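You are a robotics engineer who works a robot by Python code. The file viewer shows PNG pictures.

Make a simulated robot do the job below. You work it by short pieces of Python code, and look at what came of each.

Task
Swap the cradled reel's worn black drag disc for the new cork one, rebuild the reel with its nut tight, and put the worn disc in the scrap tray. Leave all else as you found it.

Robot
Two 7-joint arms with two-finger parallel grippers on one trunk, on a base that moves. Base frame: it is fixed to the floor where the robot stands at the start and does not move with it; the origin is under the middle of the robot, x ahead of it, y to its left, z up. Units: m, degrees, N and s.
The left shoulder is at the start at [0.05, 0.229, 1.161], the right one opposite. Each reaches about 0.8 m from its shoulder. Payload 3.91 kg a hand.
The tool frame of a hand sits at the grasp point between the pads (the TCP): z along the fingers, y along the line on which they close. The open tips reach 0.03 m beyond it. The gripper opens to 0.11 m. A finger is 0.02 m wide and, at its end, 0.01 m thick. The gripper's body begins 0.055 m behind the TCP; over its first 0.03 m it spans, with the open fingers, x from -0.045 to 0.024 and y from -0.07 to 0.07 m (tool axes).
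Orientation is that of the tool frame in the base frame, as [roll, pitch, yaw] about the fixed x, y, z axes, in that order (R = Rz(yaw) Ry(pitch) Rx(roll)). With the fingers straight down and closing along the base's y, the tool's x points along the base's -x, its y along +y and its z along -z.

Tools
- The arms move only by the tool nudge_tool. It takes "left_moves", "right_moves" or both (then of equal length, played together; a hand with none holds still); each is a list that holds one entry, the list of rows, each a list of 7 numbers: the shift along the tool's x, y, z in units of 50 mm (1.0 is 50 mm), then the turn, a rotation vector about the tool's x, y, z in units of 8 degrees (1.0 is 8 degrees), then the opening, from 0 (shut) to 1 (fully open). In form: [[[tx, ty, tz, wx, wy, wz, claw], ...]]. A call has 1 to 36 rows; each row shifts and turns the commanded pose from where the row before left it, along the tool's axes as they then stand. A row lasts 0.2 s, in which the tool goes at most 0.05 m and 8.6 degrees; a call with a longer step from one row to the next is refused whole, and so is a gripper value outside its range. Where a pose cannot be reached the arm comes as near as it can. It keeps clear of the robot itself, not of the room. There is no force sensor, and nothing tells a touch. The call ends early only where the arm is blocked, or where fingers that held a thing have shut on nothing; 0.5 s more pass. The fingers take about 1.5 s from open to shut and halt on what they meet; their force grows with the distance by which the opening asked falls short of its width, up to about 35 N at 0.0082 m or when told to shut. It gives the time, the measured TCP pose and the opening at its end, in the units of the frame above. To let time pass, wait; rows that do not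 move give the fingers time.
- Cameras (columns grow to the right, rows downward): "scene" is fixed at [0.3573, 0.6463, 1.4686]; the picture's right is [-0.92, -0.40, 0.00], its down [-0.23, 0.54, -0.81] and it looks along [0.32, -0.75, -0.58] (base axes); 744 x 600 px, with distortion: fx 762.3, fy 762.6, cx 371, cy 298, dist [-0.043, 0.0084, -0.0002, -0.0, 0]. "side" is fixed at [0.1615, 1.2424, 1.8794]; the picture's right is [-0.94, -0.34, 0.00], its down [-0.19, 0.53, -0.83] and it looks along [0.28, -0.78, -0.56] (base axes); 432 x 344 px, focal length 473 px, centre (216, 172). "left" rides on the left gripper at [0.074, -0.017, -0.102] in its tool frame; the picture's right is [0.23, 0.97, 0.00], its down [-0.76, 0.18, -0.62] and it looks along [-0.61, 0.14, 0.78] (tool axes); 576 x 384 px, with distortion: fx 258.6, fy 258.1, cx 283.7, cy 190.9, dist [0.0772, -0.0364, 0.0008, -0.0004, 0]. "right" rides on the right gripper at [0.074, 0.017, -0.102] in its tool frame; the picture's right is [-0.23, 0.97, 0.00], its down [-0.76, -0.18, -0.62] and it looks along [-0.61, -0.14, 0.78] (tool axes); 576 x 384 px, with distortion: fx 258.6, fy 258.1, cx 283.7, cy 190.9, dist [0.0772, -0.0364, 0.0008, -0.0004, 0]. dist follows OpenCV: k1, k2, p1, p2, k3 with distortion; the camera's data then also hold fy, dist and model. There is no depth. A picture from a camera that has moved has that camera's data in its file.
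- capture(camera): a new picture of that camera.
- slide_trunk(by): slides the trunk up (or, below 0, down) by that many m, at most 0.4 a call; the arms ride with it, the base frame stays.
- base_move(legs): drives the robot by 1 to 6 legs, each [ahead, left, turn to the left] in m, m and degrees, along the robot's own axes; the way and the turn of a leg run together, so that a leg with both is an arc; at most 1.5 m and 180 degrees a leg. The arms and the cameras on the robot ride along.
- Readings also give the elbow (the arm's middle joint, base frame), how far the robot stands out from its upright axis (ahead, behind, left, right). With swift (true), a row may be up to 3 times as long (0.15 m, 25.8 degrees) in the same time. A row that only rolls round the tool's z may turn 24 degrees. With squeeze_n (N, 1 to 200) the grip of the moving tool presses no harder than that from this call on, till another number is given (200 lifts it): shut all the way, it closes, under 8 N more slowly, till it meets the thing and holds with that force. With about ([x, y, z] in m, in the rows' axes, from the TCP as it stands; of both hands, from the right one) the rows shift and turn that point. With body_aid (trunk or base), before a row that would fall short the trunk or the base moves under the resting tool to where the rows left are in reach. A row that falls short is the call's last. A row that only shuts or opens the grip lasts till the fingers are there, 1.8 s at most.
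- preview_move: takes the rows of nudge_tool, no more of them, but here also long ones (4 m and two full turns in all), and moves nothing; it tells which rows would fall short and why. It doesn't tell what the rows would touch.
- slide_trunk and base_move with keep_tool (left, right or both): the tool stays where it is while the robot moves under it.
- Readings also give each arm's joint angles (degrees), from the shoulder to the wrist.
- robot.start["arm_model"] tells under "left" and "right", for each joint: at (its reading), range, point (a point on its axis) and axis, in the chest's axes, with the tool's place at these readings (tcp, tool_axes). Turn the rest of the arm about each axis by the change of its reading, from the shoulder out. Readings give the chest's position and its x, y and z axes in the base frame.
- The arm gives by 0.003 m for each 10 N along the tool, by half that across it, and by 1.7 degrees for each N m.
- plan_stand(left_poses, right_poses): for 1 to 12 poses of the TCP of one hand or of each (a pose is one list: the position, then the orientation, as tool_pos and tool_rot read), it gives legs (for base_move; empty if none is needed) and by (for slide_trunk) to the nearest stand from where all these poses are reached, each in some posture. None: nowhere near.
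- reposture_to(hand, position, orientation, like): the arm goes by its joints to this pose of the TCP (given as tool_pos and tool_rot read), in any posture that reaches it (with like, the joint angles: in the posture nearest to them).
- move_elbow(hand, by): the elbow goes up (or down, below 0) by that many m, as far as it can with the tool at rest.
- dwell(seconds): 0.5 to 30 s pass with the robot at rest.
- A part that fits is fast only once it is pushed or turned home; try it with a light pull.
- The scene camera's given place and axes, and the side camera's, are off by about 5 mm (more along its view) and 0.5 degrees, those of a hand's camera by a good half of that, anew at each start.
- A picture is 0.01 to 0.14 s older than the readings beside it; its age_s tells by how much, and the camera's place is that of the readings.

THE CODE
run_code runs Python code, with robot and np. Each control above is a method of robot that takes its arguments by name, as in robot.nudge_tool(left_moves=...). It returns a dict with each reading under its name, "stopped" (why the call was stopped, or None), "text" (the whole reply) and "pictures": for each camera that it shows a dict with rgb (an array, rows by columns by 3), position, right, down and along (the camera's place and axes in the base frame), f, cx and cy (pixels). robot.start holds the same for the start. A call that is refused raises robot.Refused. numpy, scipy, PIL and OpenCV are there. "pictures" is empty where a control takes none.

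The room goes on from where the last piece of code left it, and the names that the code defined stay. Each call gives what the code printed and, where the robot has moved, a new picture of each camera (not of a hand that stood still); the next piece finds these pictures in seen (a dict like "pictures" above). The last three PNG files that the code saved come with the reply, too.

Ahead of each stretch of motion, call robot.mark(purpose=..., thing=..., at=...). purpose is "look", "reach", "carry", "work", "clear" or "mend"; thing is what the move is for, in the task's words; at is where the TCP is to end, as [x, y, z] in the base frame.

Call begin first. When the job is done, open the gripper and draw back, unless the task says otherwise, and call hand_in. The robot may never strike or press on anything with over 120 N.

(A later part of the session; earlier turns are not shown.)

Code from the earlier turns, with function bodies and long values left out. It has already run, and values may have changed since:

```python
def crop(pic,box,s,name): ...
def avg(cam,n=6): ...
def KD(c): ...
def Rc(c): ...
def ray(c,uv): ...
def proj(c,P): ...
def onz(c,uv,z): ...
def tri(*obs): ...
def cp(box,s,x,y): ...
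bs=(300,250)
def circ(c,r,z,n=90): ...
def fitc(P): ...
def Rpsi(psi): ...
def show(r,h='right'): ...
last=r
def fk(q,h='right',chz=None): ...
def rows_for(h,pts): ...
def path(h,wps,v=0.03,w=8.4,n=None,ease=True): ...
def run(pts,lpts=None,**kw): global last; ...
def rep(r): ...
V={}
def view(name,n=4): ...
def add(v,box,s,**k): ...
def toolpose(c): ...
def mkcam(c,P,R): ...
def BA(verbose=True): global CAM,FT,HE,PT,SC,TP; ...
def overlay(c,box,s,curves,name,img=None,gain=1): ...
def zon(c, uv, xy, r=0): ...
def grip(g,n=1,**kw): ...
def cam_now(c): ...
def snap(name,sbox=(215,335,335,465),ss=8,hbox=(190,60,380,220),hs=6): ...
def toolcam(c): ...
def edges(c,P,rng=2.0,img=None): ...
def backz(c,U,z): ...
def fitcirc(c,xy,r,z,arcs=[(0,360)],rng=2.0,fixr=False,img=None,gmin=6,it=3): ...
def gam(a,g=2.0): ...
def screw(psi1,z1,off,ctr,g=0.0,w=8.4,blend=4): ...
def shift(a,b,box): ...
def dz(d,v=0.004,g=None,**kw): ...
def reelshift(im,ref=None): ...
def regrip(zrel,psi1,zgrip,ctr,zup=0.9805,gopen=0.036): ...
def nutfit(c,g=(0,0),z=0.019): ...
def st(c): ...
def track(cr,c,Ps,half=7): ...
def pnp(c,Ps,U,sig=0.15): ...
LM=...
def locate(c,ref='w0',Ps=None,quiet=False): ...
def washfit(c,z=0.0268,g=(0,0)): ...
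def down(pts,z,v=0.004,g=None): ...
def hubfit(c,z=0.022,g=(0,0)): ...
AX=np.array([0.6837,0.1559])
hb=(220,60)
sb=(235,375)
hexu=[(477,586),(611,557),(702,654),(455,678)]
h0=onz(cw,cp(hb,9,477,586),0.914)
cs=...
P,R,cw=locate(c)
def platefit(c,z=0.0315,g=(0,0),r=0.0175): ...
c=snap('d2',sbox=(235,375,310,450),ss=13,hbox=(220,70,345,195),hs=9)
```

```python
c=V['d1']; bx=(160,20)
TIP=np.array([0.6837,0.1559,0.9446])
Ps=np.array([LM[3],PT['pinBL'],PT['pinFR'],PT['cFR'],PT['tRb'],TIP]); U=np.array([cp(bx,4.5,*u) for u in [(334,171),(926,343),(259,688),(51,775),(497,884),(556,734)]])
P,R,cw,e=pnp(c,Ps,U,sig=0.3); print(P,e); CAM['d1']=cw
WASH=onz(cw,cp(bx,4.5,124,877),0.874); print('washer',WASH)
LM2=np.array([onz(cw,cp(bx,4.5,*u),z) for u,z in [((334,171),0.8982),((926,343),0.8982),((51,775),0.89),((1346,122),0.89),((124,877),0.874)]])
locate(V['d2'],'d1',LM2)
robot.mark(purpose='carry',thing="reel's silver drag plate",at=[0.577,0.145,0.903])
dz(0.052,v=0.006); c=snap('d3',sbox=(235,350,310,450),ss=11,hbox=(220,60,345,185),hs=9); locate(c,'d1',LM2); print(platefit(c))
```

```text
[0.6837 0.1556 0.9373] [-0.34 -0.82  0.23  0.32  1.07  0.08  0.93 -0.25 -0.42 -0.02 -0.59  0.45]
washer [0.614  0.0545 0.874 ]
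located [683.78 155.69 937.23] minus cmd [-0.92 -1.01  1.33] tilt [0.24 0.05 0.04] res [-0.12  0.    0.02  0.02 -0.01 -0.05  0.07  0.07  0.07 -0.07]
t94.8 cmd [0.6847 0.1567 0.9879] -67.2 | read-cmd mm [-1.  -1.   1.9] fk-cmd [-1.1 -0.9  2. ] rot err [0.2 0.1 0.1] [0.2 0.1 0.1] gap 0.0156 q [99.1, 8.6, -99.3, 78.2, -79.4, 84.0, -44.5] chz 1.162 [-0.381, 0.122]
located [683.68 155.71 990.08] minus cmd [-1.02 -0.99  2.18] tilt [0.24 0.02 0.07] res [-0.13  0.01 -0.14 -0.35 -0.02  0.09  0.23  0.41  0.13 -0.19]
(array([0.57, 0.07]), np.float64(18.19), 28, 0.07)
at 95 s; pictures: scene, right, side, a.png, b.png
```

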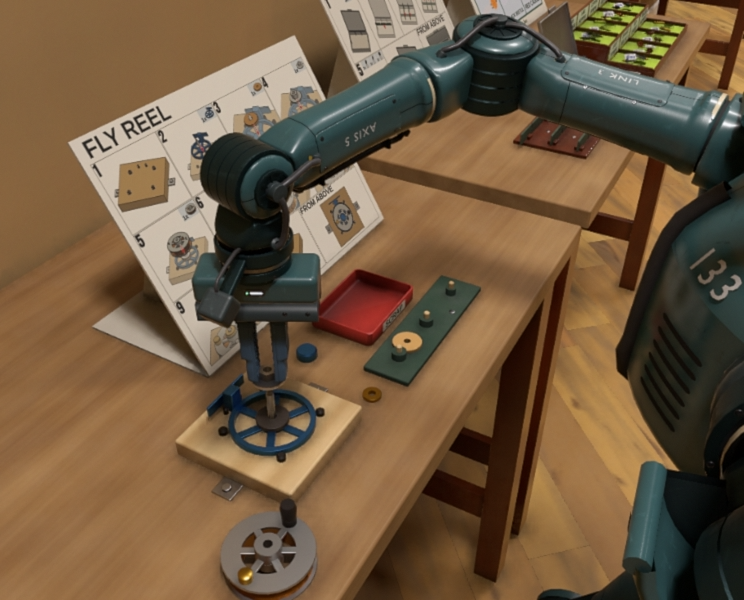

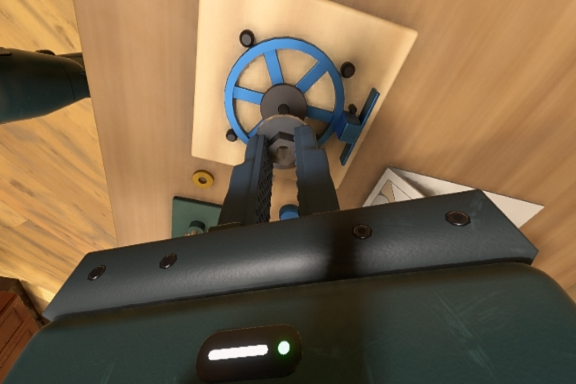

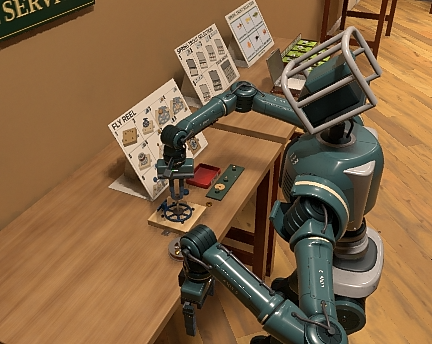

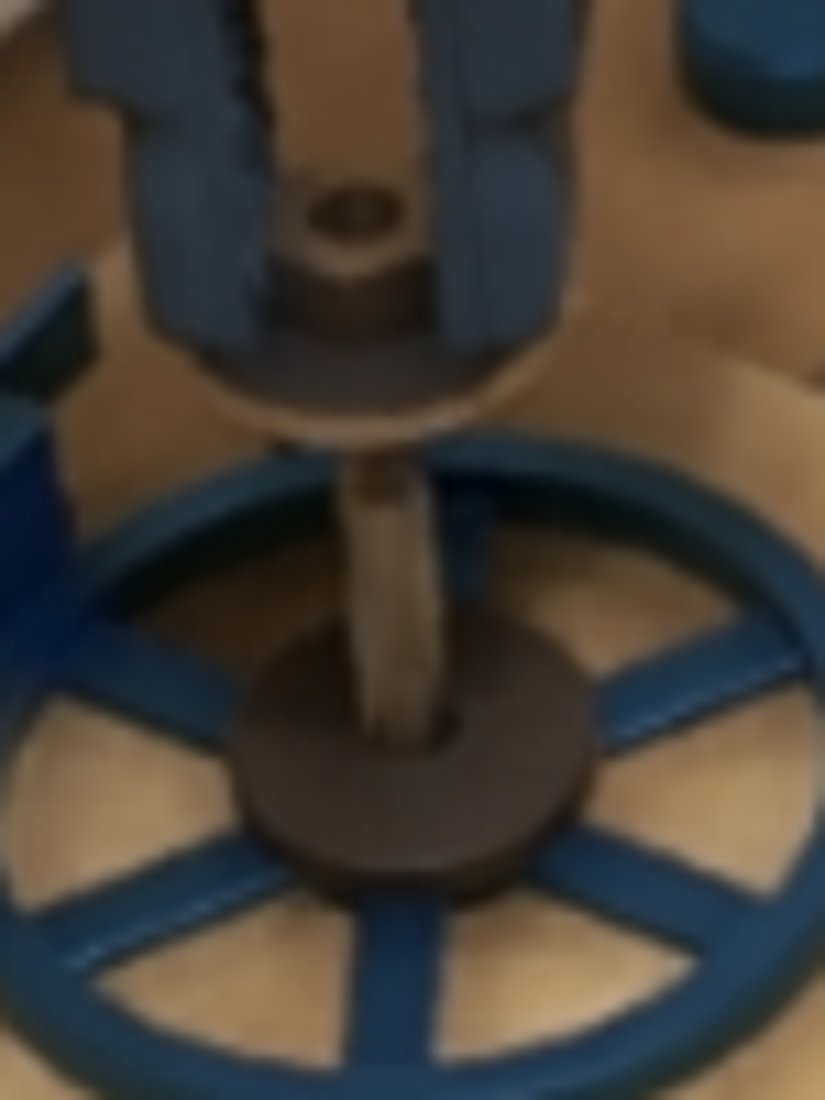

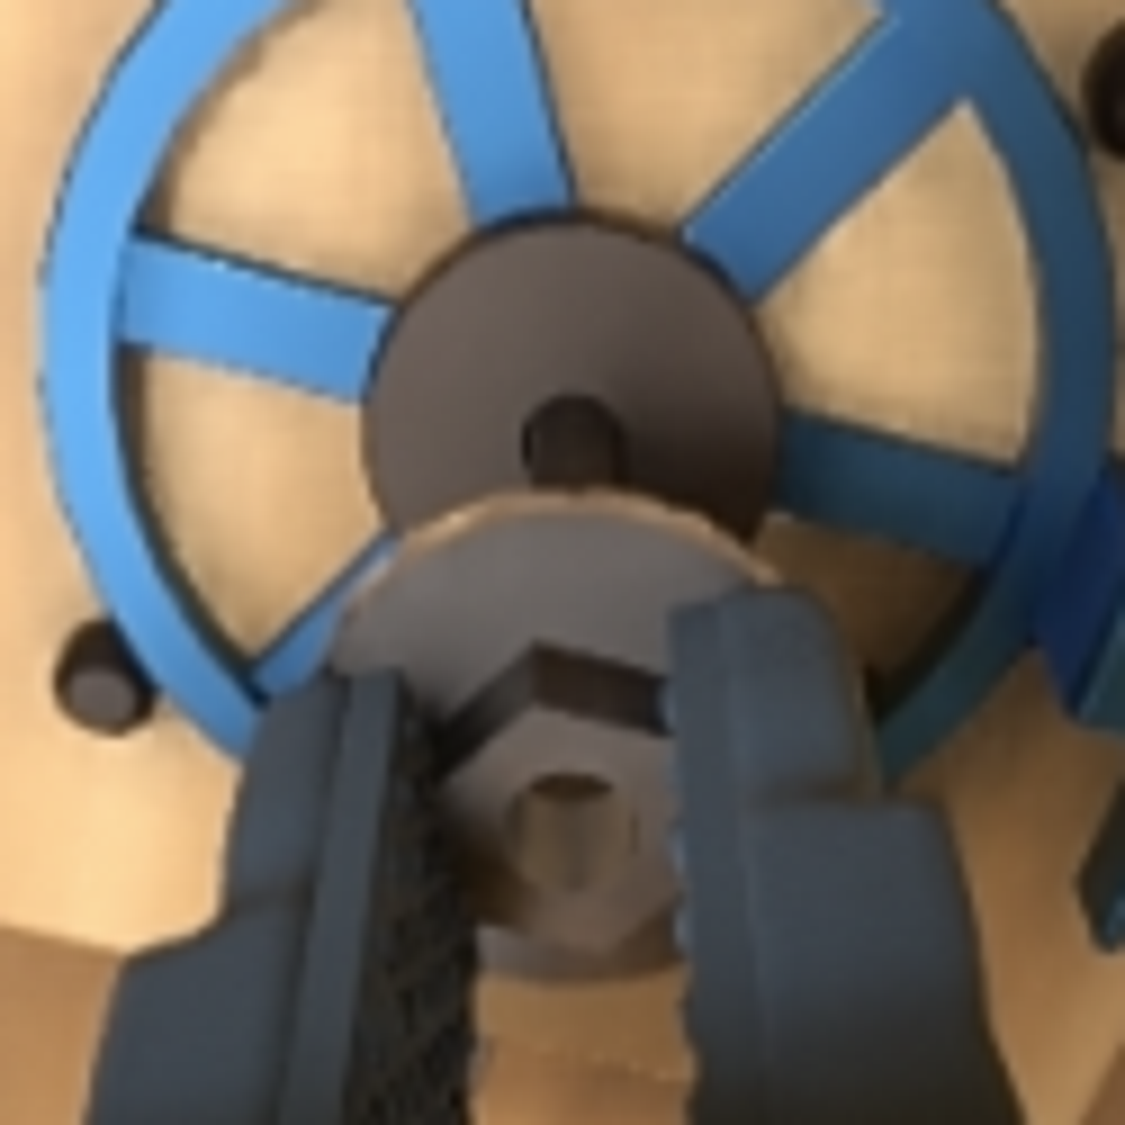

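```python
pts=down(path('right',[(0.655,0.154,0.988,-67.2,0),(0.59,0.146,0.955,-67.2,0),(0.577,0.145,0.914,-67.2,0)],v=0.02),0.9028)
run(pts); c=snap('d4',sbox=(325,405,405,485),ss=12,hbox=(220,60,345,185),hs=9); print(platefit(c),toolpose(c)[0])
cw=V['d3']['cw']
for z in [0.902,0.903]: print(fitcirc(cw,AX,0.0177,z,arcs=[(10,210)]),fitcirc(cw,AX,0.0043,z,arcs=[(10,210)]))
```

```text
t97.2 cmd [0.577  0.145  0.9028] -67.2 | read-cmd mm [-0.8 -1.9  2.1] fk-cmd [-1.1 -1.   2. ] rot err [0.1 0.2 0.1] [0.1 0.1 0.1] gap 0.0156 q [93.4, 14.1, -105.7, 104.1, -90.3, 74.7, -23.2] chz 1.162 [-0.381, 0.122]
(array([-0.11, -0.06]), np.float64(17.51), 30, 0.05) [0.5763 0.1437 0.9052]
(array([683.52, 156.66]), np.float64(18.02), 48, 0.08) (array([683.76, 155.33]), np.float64(4.52), 50, 0.06)
(array([683.46, 157.04]), np.float64(17.91), 48, 0.08) (array([683.7, 155.7]), np.float64(4.51), 50, 0.07)
at 97 s; pictures: scene, right, side, a.png, b.png
```

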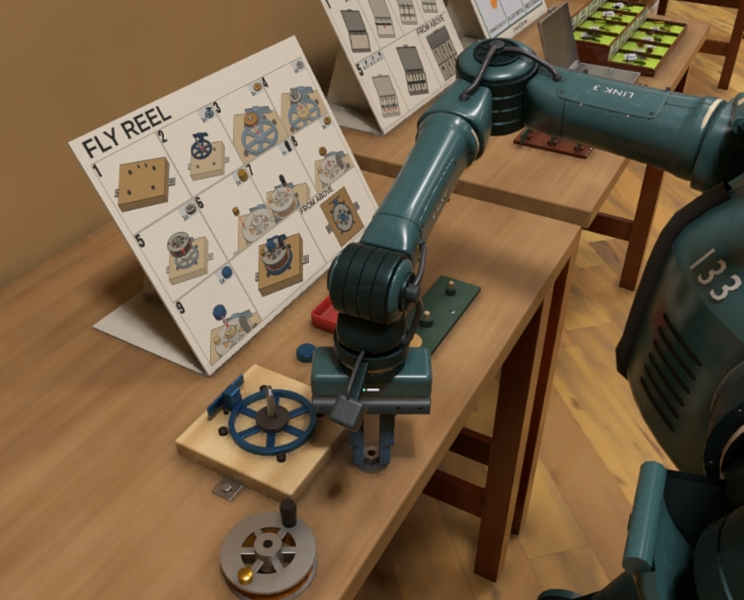

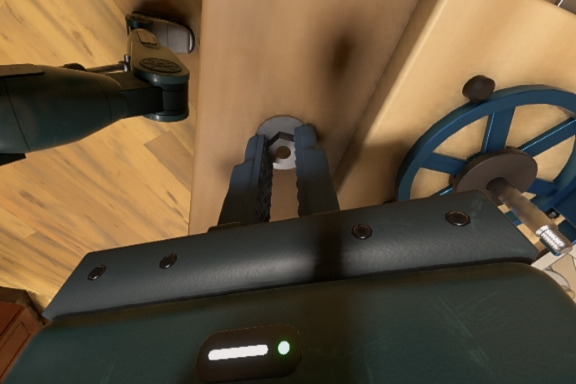

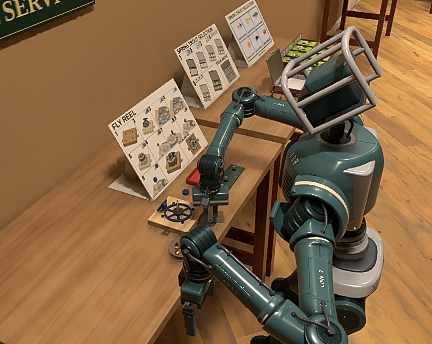

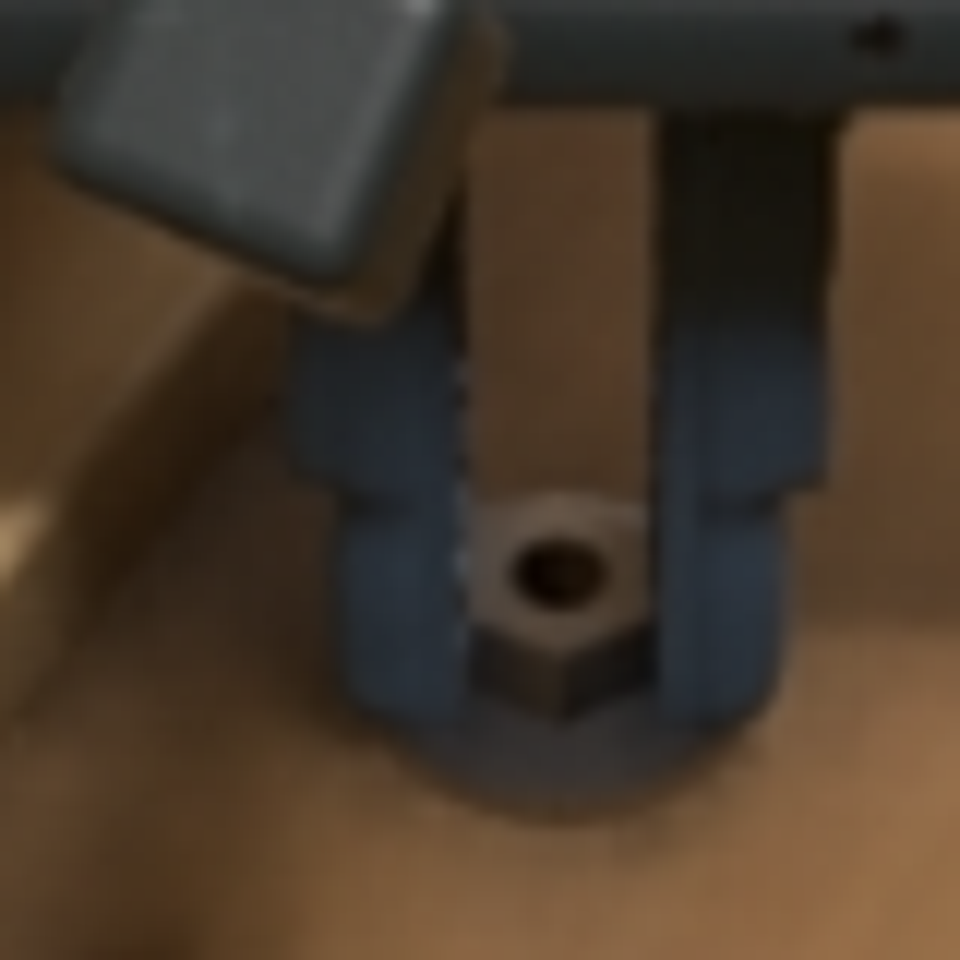

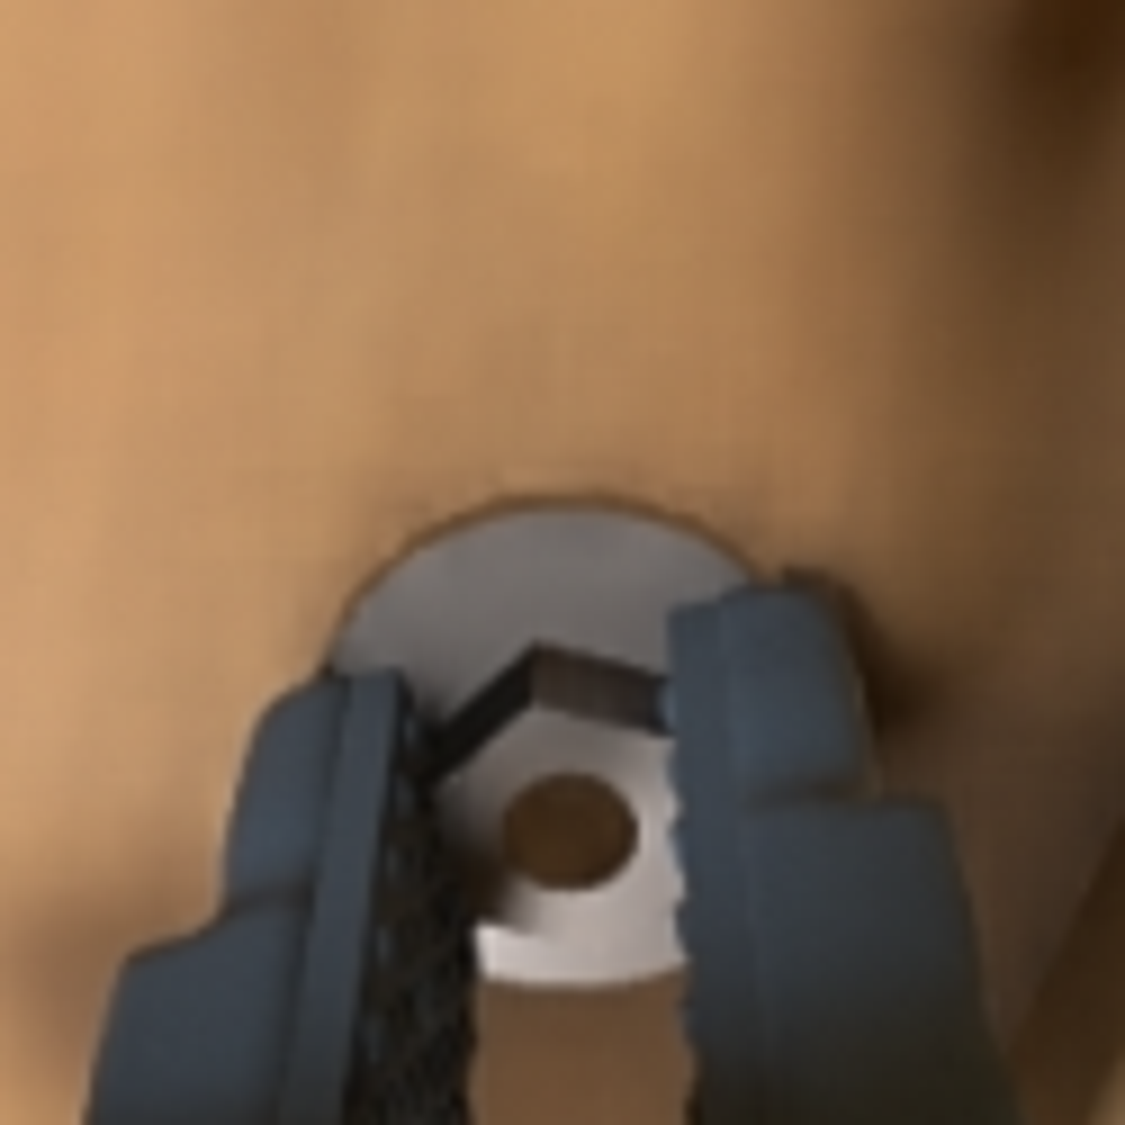

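```python
def holefit(c,z,r=0.0043,g=(0,0),arcs=[(0,360)]): return fitcirc(toolcam(c),g,r,z,arcs=arcs,rng=2.5)
print(holefit(V['d4'],0.0223))
robot.mark(purpose='clear',thing="reel's silver drag plate",at=[0.577,0.145,0.9028])
grip(0.028); c=view('d5'); print(holefit(c,0.0223))
robot.mark(purpose='reach',thing="worn black drag disc",at=[0.6847,0.1568,0.927])
pts=down(path('right',[(0.577,0.145,0.925,-67.2,0.028),(0.595,0.147,0.965,-67.2,0.04),(0.655,0.154,0.987,-67.2,0.047),(0.6847,0.1568,0.975,-67.2,0.047),(0.6847,0.1568,0.94,-67.2,0.047)],v=0.02),0.927,v=0.005)
run(pts); c=snap('k0',sbox=(235,375,310,450),ss=13,hbox=(220,75,345,200),hs=9); P,R,cw=locate(c,'d1',LM2)
```

```text
(array([0.13, 0.04]), np.float64(4.28), 86, 0.06)
t97.8 cmd [0.577  0.145  0.9028] -67.2 | read-cmd mm [-0.8 -1.8  2.2] fk-cmd [-1.1 -0.6  2. ] rot err [0.1 0.2 0.1] [0.2 0.1 0.1] gap 0.028 q [93.4, 14.1, -105.7, 104.1, -90.3, 74.6, -23.2] chz 1.162 [-0.381, 0.122]
(array([0.57, 0.15]), np.float64(4.26), 90, 0.06)
t100.9 cmd [0.6847 0.1568 0.927 ] -67.2 | read-cmd mm [-1.6 -0.1  2. ] fk-cmd [-1.4 -0.4  1.6] rot err [0.2 0.1 0.2] [0.2 0.1 0.1] gap 0.047 q [93.1, 8.0, -102.3, 77.7, -84.2, 78.9, -44.0] chz 1.1624 [-0.381, 0.122]
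located [683.53 156.07 929.23] minus cmd [-1.17 -0.73  2.23] tilt [0.27 0.03 0.12] res [-0.08 -0.1  -0.07  0.18  0.04 -0.31  0.07  0.03  0.12  0.18]
at 101 s; pictures: scene, right, side, a.png, b.png
```

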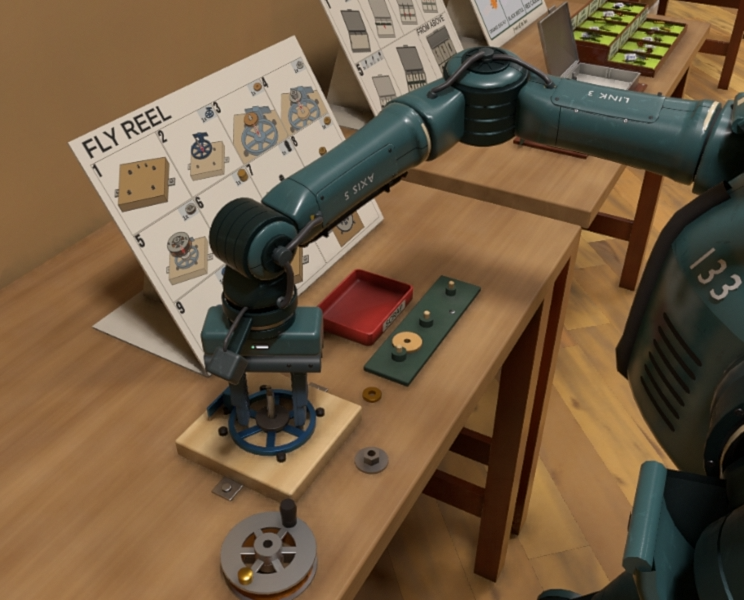

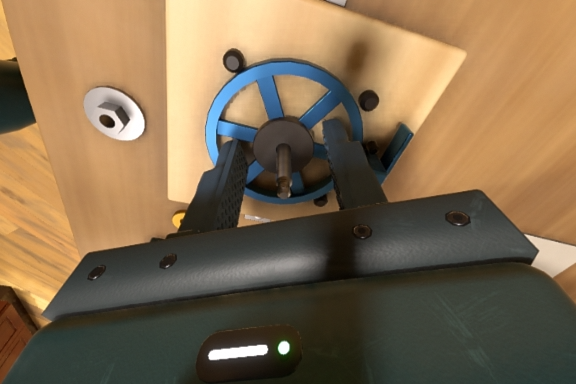

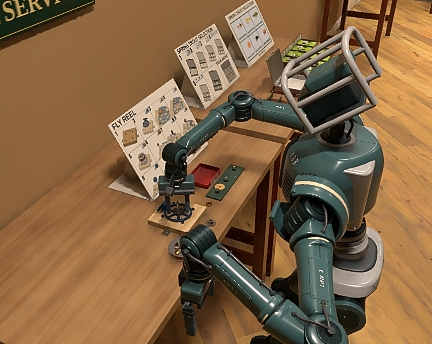

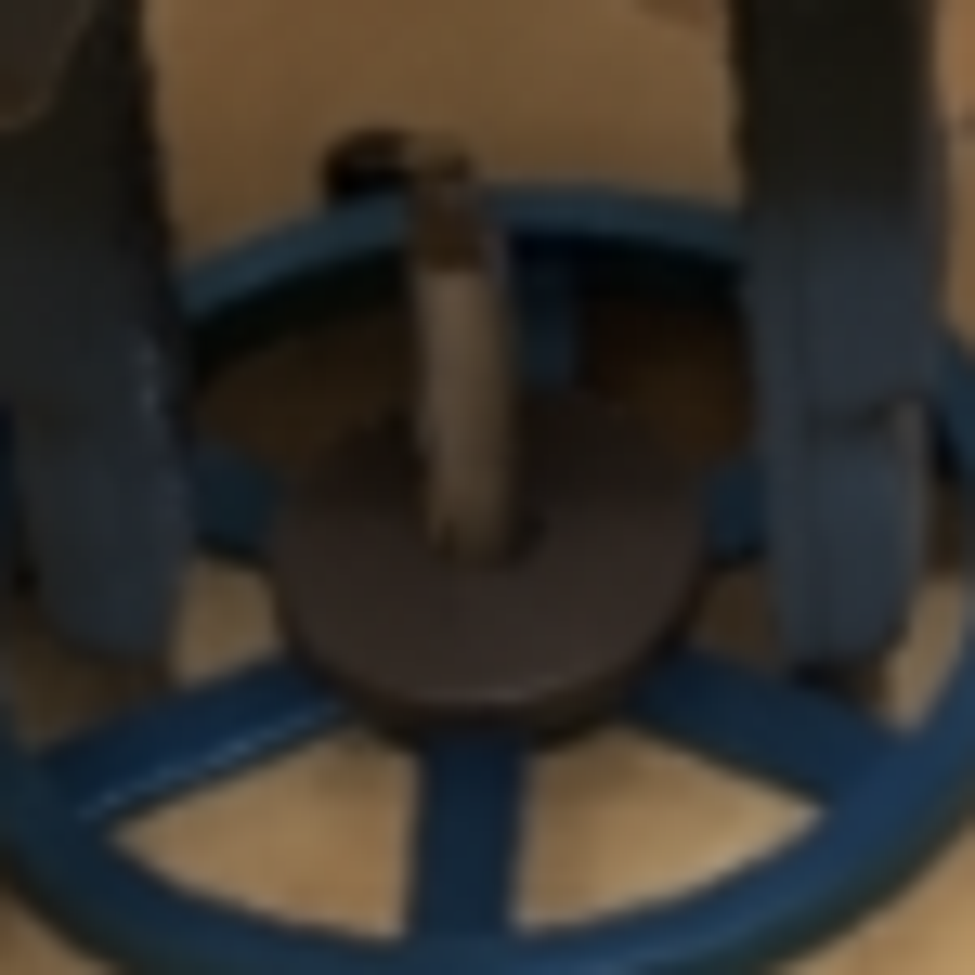

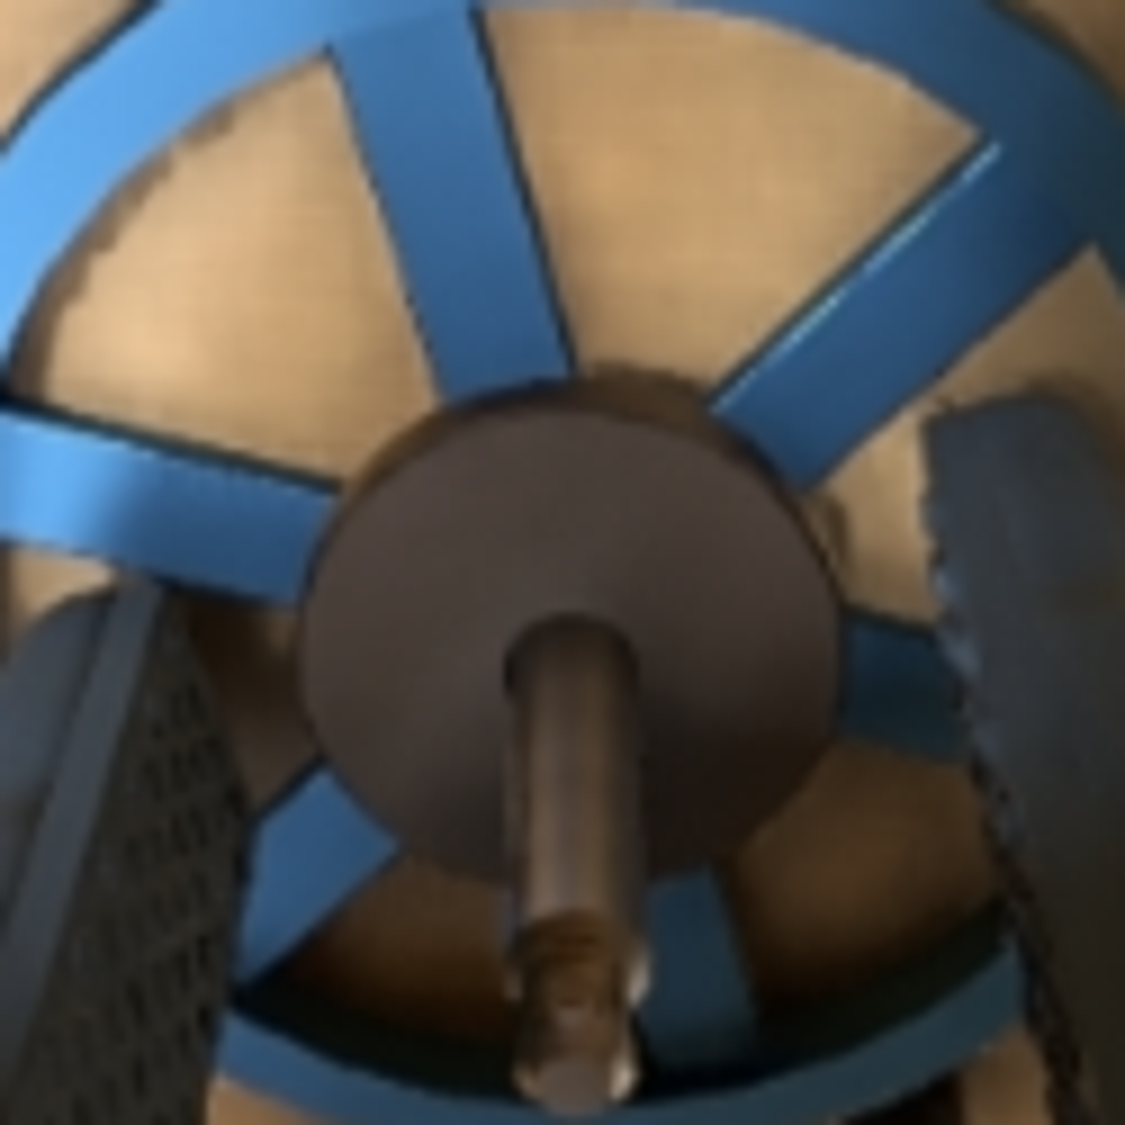

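```python
p=np.array([0.6847,0.1567,0.9263])
run([(p,-67.2,0.043),(p,-67.2,0),(p,-67.2,0)],squeeze_n=15); c=view('k1'); locate(c,'d1',LM2)
print(holefit(c,0.0256,r=0.0176,arcs=[(-55,55),(135,165),(195,225)]),holefit(c,0.0256,arcs=[(-80,80)]))
assert 0.033<last['right_finger_gap']<0.037
robot.mark(purpose='carry',thing="worn black drag disc",at=[0.686,-0.088,0.905])
dz(0.056,v=0.006); c=snap('k2',sbox=(235,350,310,450),ss=11,hbox=(220,60,345,185),hs=9); locate(c,'d1',LM2)
print(holefit(c,0.0256,r=0.0176,arcs=[(-55,55),(135,225)]),holefit(c,0.0256))
# tray
tc_=[tri((SC,cp(bs,5,*a)),(CAM['r1'],cp((130,80),7,*b))) for a,b in [((52,318),(1002,770)),((350,432),(945,455)),((572,180),(432,520)),((284,90),(560,818))]]
for t in tc_: print(t)
print(np.mean([t[0] for t in tc_],0),'floor',tri((SC,cp(bs,5,292,153)),(CAM['r1'],cp((130,80),7,581,760))))
```

```text
t102.5 cmd [0.6847 0.1567 0.9263] -67.2 | read-cmd mm [-1.6  0.1  2.7] fk-cmd [-1.1 -0.5  2.3] rot err [0.2 0.1 0.2] [0.2 0.  0.1] gap 0.0352 q [93.1, 8.0, -102.3, 77.7, -84.3, 78.9, -44.0] chz 1.1624 [-0.381, 0.122]
located [683.52 156.11 929.15] minus cmd [-1.18 -0.59  2.85] tilt [ 0.31 -0.01  0.1 ] res [-0.11 -0.07 -0.03  0.2   0.07 -0.12  0.07  0.02  0.03 -0.07]
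(array([ 0.25, -0.49]), np.float64(17.53), 29, 0.18) (array([-0.09,  0.05]), np.float64(4.42), 40, 0.05)
t104.8 cmd [0.6847 0.1567 0.9823] -67.2 | read-cmd mm [-1.9 -0.6  2. ] fk-cmd [-1.  -1.2  1.9] rot err [0.3 0.  0.1] [0.2 0.  0.1] gap 0.0352 q [98.0, 8.7, -98.8, 78.3, -80.6, 84.1, -44.3] chz 1.1624 [-0.381, 0.122]
located [683.68 155.96 984.73] minus cmd [-1.02 -0.74  2.43] tilt [ 0.28 -0.01  0.09] res [-0.05 -0.03 -0.19 -0.27 -0.05  0.    0.19  0.31  0.2  -0.03]
(array([-0.11,  0.11]), np.float64(17.35), 41, 0.06) (array([-0.09,  0.02]), np.float64(4.32), 84, 0.06)
(array([ 0.7359, -0.0311,  0.8916]), [array([-0.2, -0.2]), array([-0. , -0.2])])
(array([ 0.6492, -0.0218,  0.8886]), [array([0.5, 0.4]), array([0.1, 0.5])])
(array([ 0.6371, -0.1385,  0.8921]), [array([-0.1, -0.1]), array([-0. , -0.1])])
(array([ 0.7232, -0.1441,  0.8948]), [array([-0.3, -0.3]), array([-0. , -0.3])])
[ 0.6863 -0.0839  0.8918] floor (array([ 0.7194, -0.141 ,  0.8767]), [array([-0.2, -0.2]), array([-0. , -0.2])])
at 105 s; pictures: scene, right, side, a.png, b.png
```

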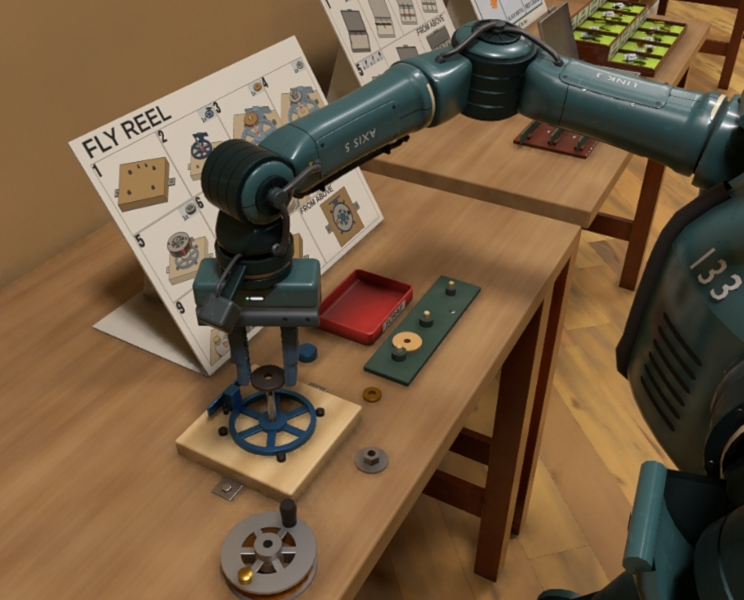

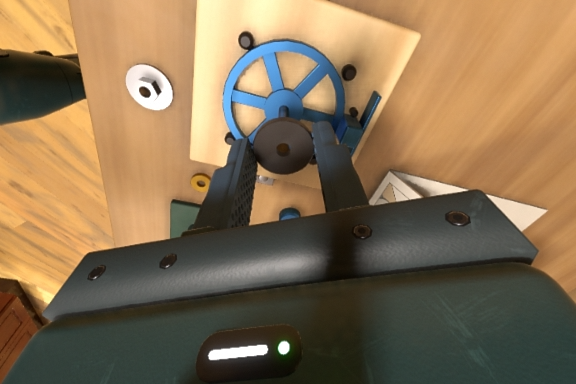

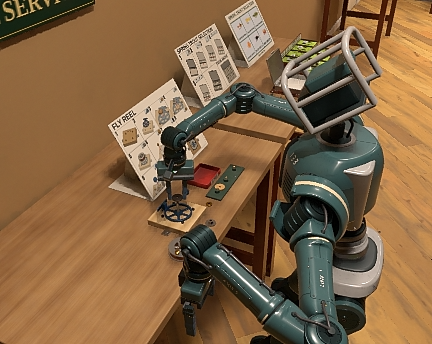

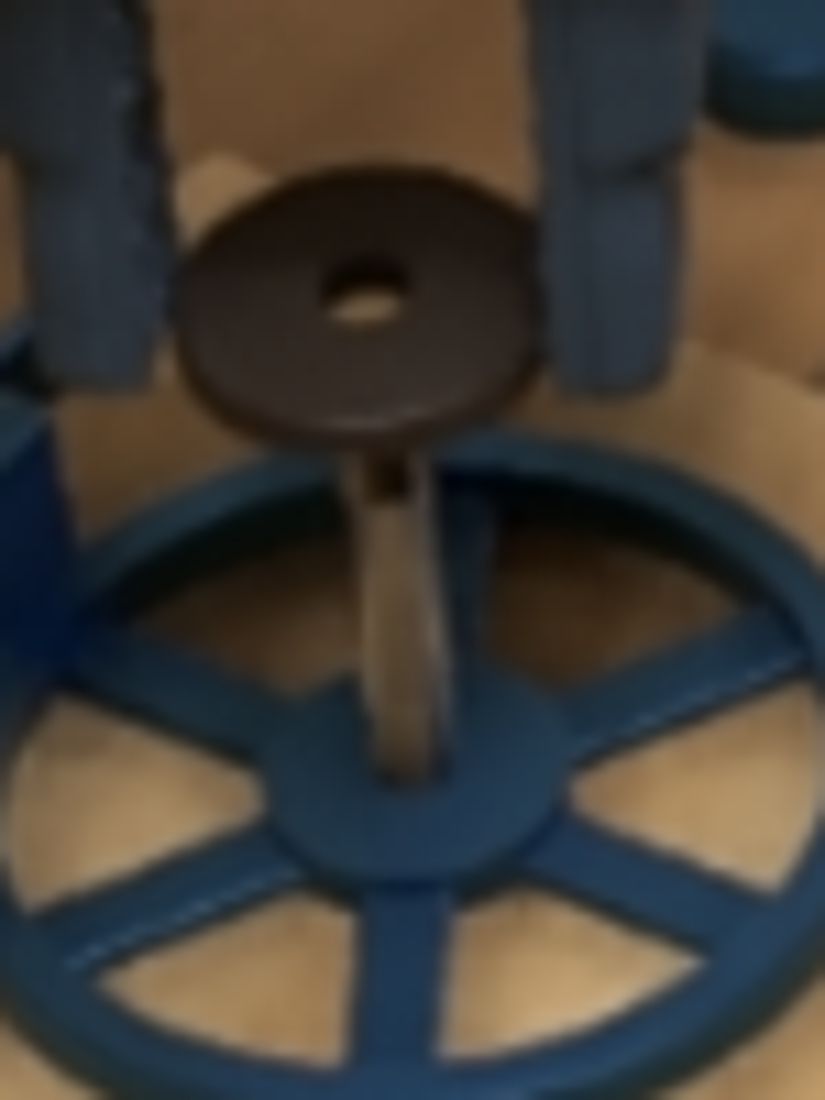

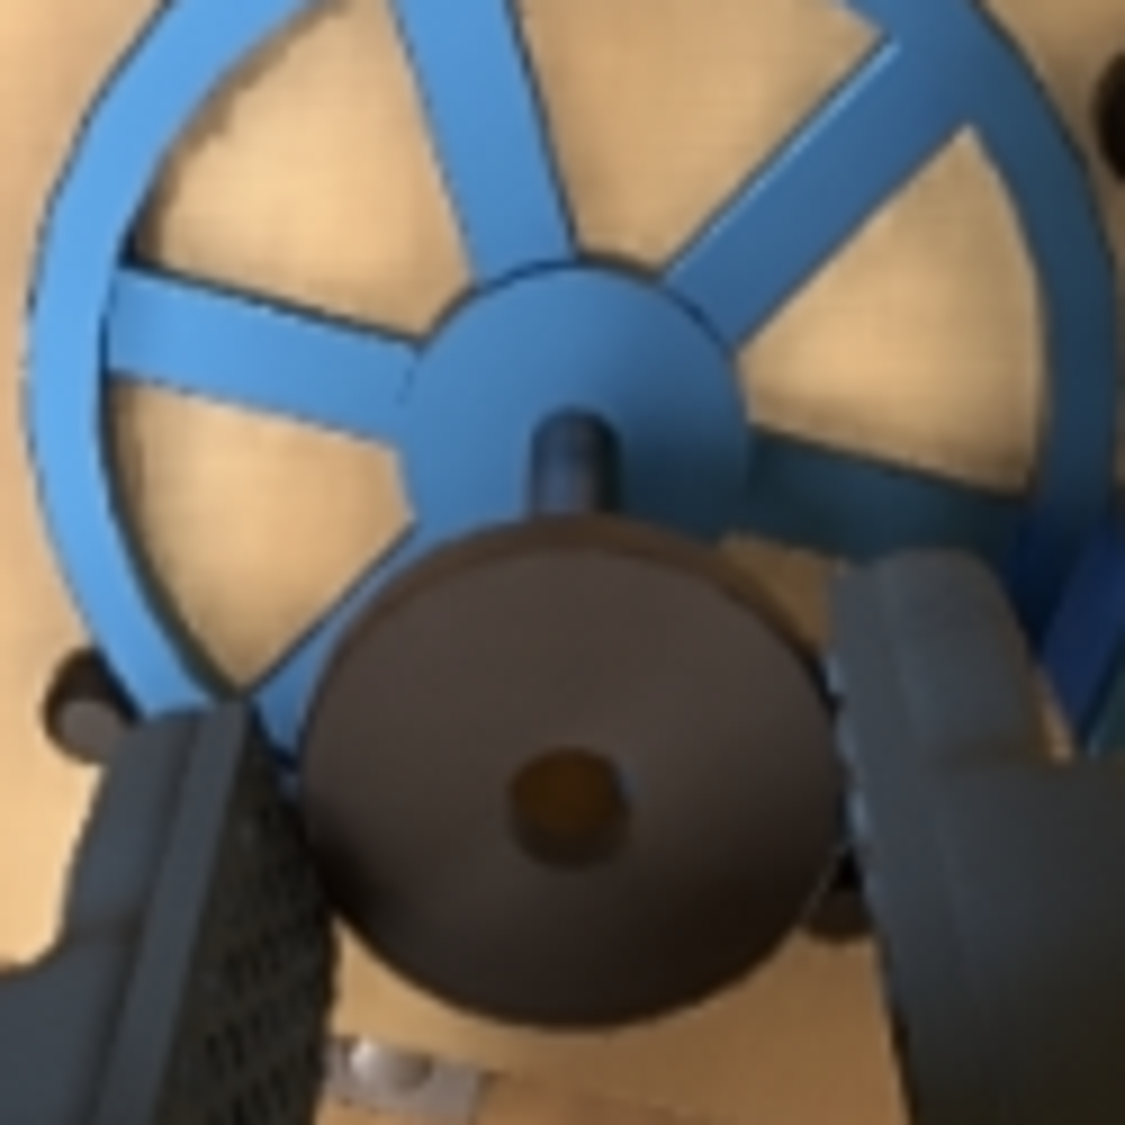

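```python
robot.mark(purpose='carry',thing="worn black drag disc",at=[0.687,-0.083,0.9025])
pts=down(path('right',[(0.685,0.12,0.985,-70,0),(0.687,-0.055,0.955,-86,0),(0.687,-0.083,0.915,-88,0)],v=0.028),0.9025)
run(pts); c=snap('k3',sbox=(310,255,420,350),ss=9,hbox=(130,20,400,220),hs=4); print(holefit(c,0.0256),toolpose(c)[0])
```

```text
t107.9 cmd [ 0.687  -0.083   0.9025] -88.0 | read-cmd mm [0.6 0.1 2.9] fk-cmd [ 0.1 -0.5  3.3] rot err [ 0.  -0.1  0.1] [ 0.1 -0.   0.1] gap 0.0352 q [94.4, 44.4, -107.9, 94.8, -88.0, 74.9, -42.4] chz 1.1607 [-0.381, 0.122]
(array([-0.04,  0.07]), np.float64(4.35), 90, 0.06) [ 0.6876 -0.0833  0.9052]
at 108 s; pictures: scene, right, side, a.png, b.png
```

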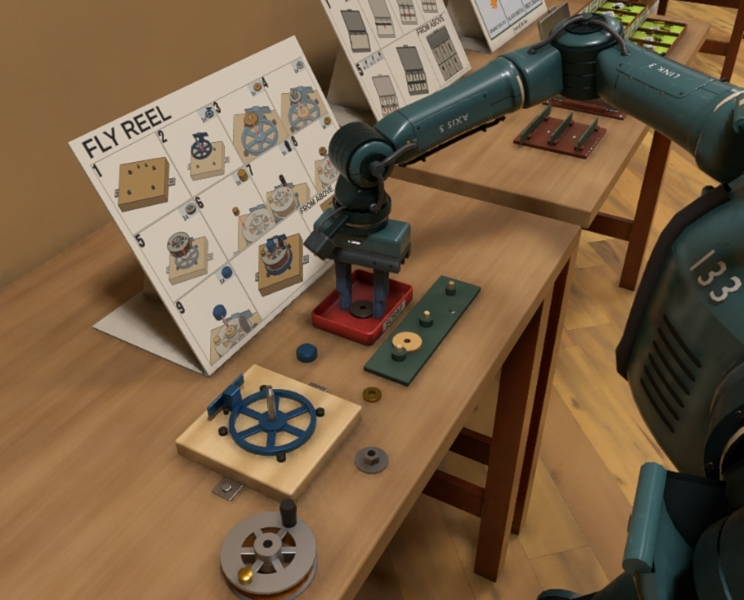

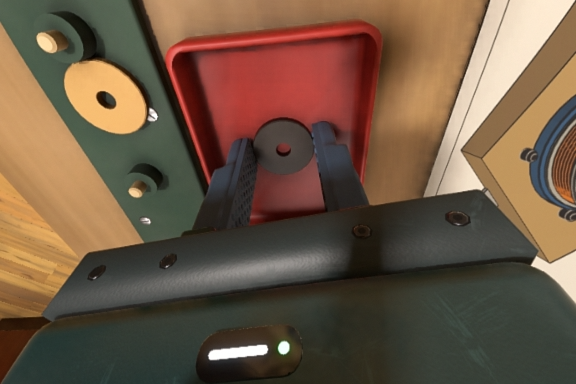

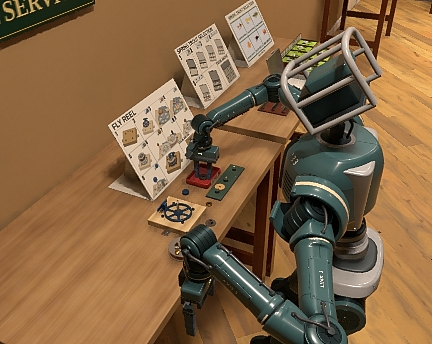

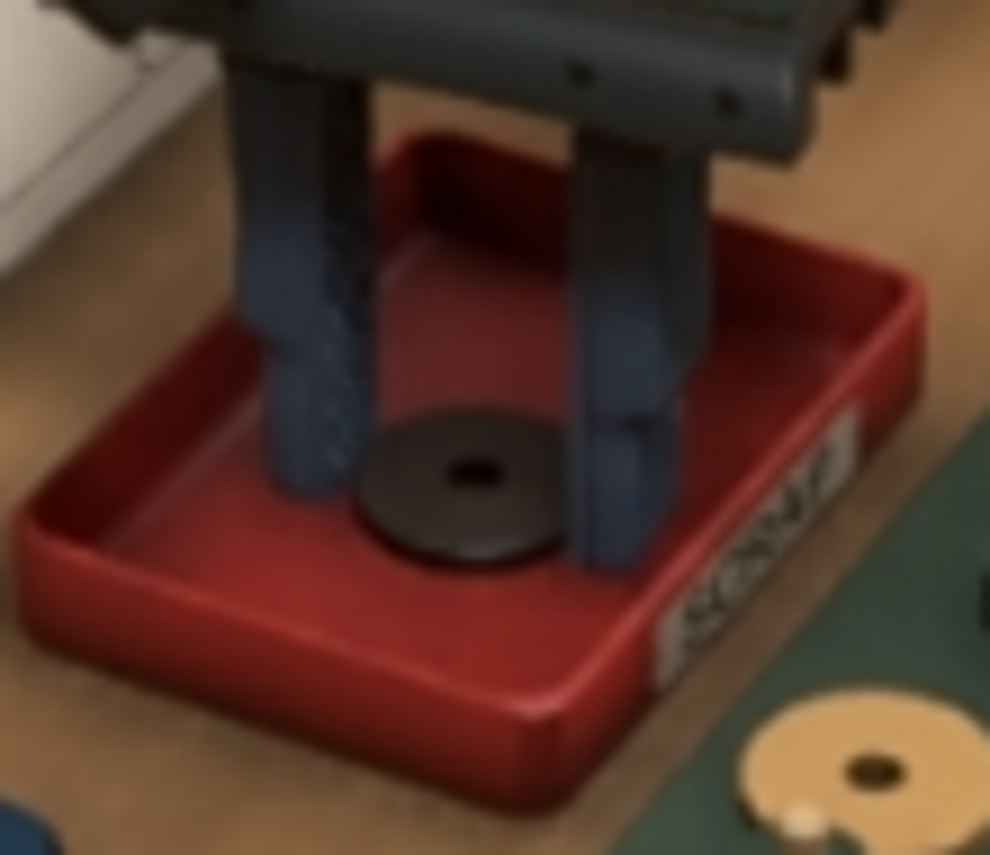

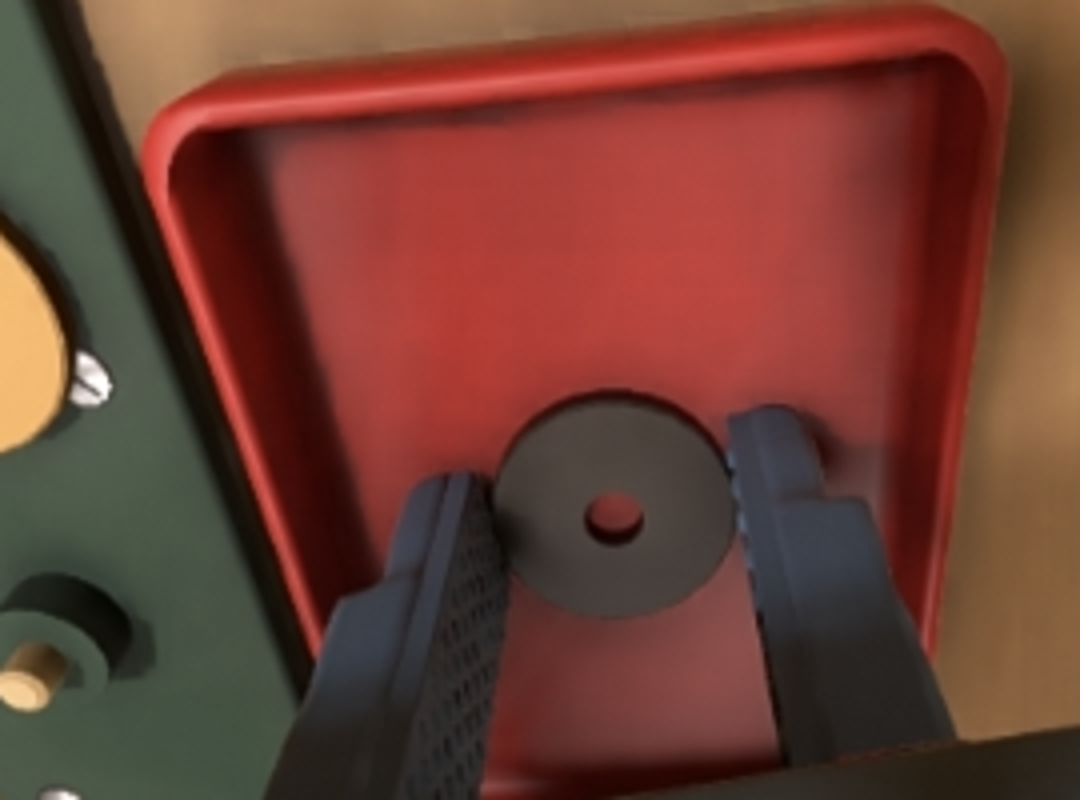

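```python
robot.mark(purpose='clear',thing="worn black drag disc",at=[0.687,-0.083,0.9025])
grip(0.045); c=view('k4'); print(holefit(c,0.0256))
robot.mark(purpose='reach',thing="new cork drag disc",at=[0.609,-0.0388,0.905])
pts=path('right',[(0.687,-0.083,0.924,-88,0.045),(0.672,-0.075,0.942,-88,0.045),(0.622,-0.046,0.943,-86,0.045),(0.609,-0.0388,0.926,-85,0.045),(0.609,-0.0388,0.917,-85,0.045)],v=0.018)
run(pts); c=snap('c0',sbox=(370,300,450,380),ss=12,hbox=(210,60,360,215),hs=7.5)
cw=cam_now(c); print(toolpose(c)[0])
print(fitcirc(cw,PT['cork'],0.0175,0.8828,arcs=[(20,60),(120,165),(230,320)]),fitcirc(cw,PT['cork'],0.0043,0.8828))
crop(V['k3'],(20,0,180,240),5,'c.png')
```

```text
t108.5 cmd [ 0.687  -0.083   0.9025] -88.0 | read-cmd mm [-0.7 -0.5  1.2] fk-cmd [-0.4  0.6  3.3] rot err [ 0.  -0.1  0.1] [ 0.1 -0.   0.2] gap 0.0451 q [94.4, 44.3, -107.9, 94.9, -88.0, 74.9, -42.3] chz 1.1606 [-0.381, 0.122]
(array([-0.65,  0.34]), np.float64(4.35), 90, 0.0)
t110.5 cmd [ 0.609  -0.0388  0.917 ] -85.0 | read-cmd mm [-1.5 -0.2  2.4] fk-cmd [-0.7  0.1  2.5] rot err [0.2 0.1 0. ] [0.1 0.1 0.1] gap 0.0451 q [97.1, 46.2, -108.4, 113.9, -90.7, 75.8, -28.0] chz 1.161 [-0.381, 0.122]
[ 0.6081 -0.0391  0.9192]
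(array([607.39, -39.39]), np.float64(17.99), 42, 0.06) (array([607.44, -39.64]), np.float64(4.32), 90, 0.06)
at 111 s; pictures: scene, right, side, a.png, b.png, c.png
```

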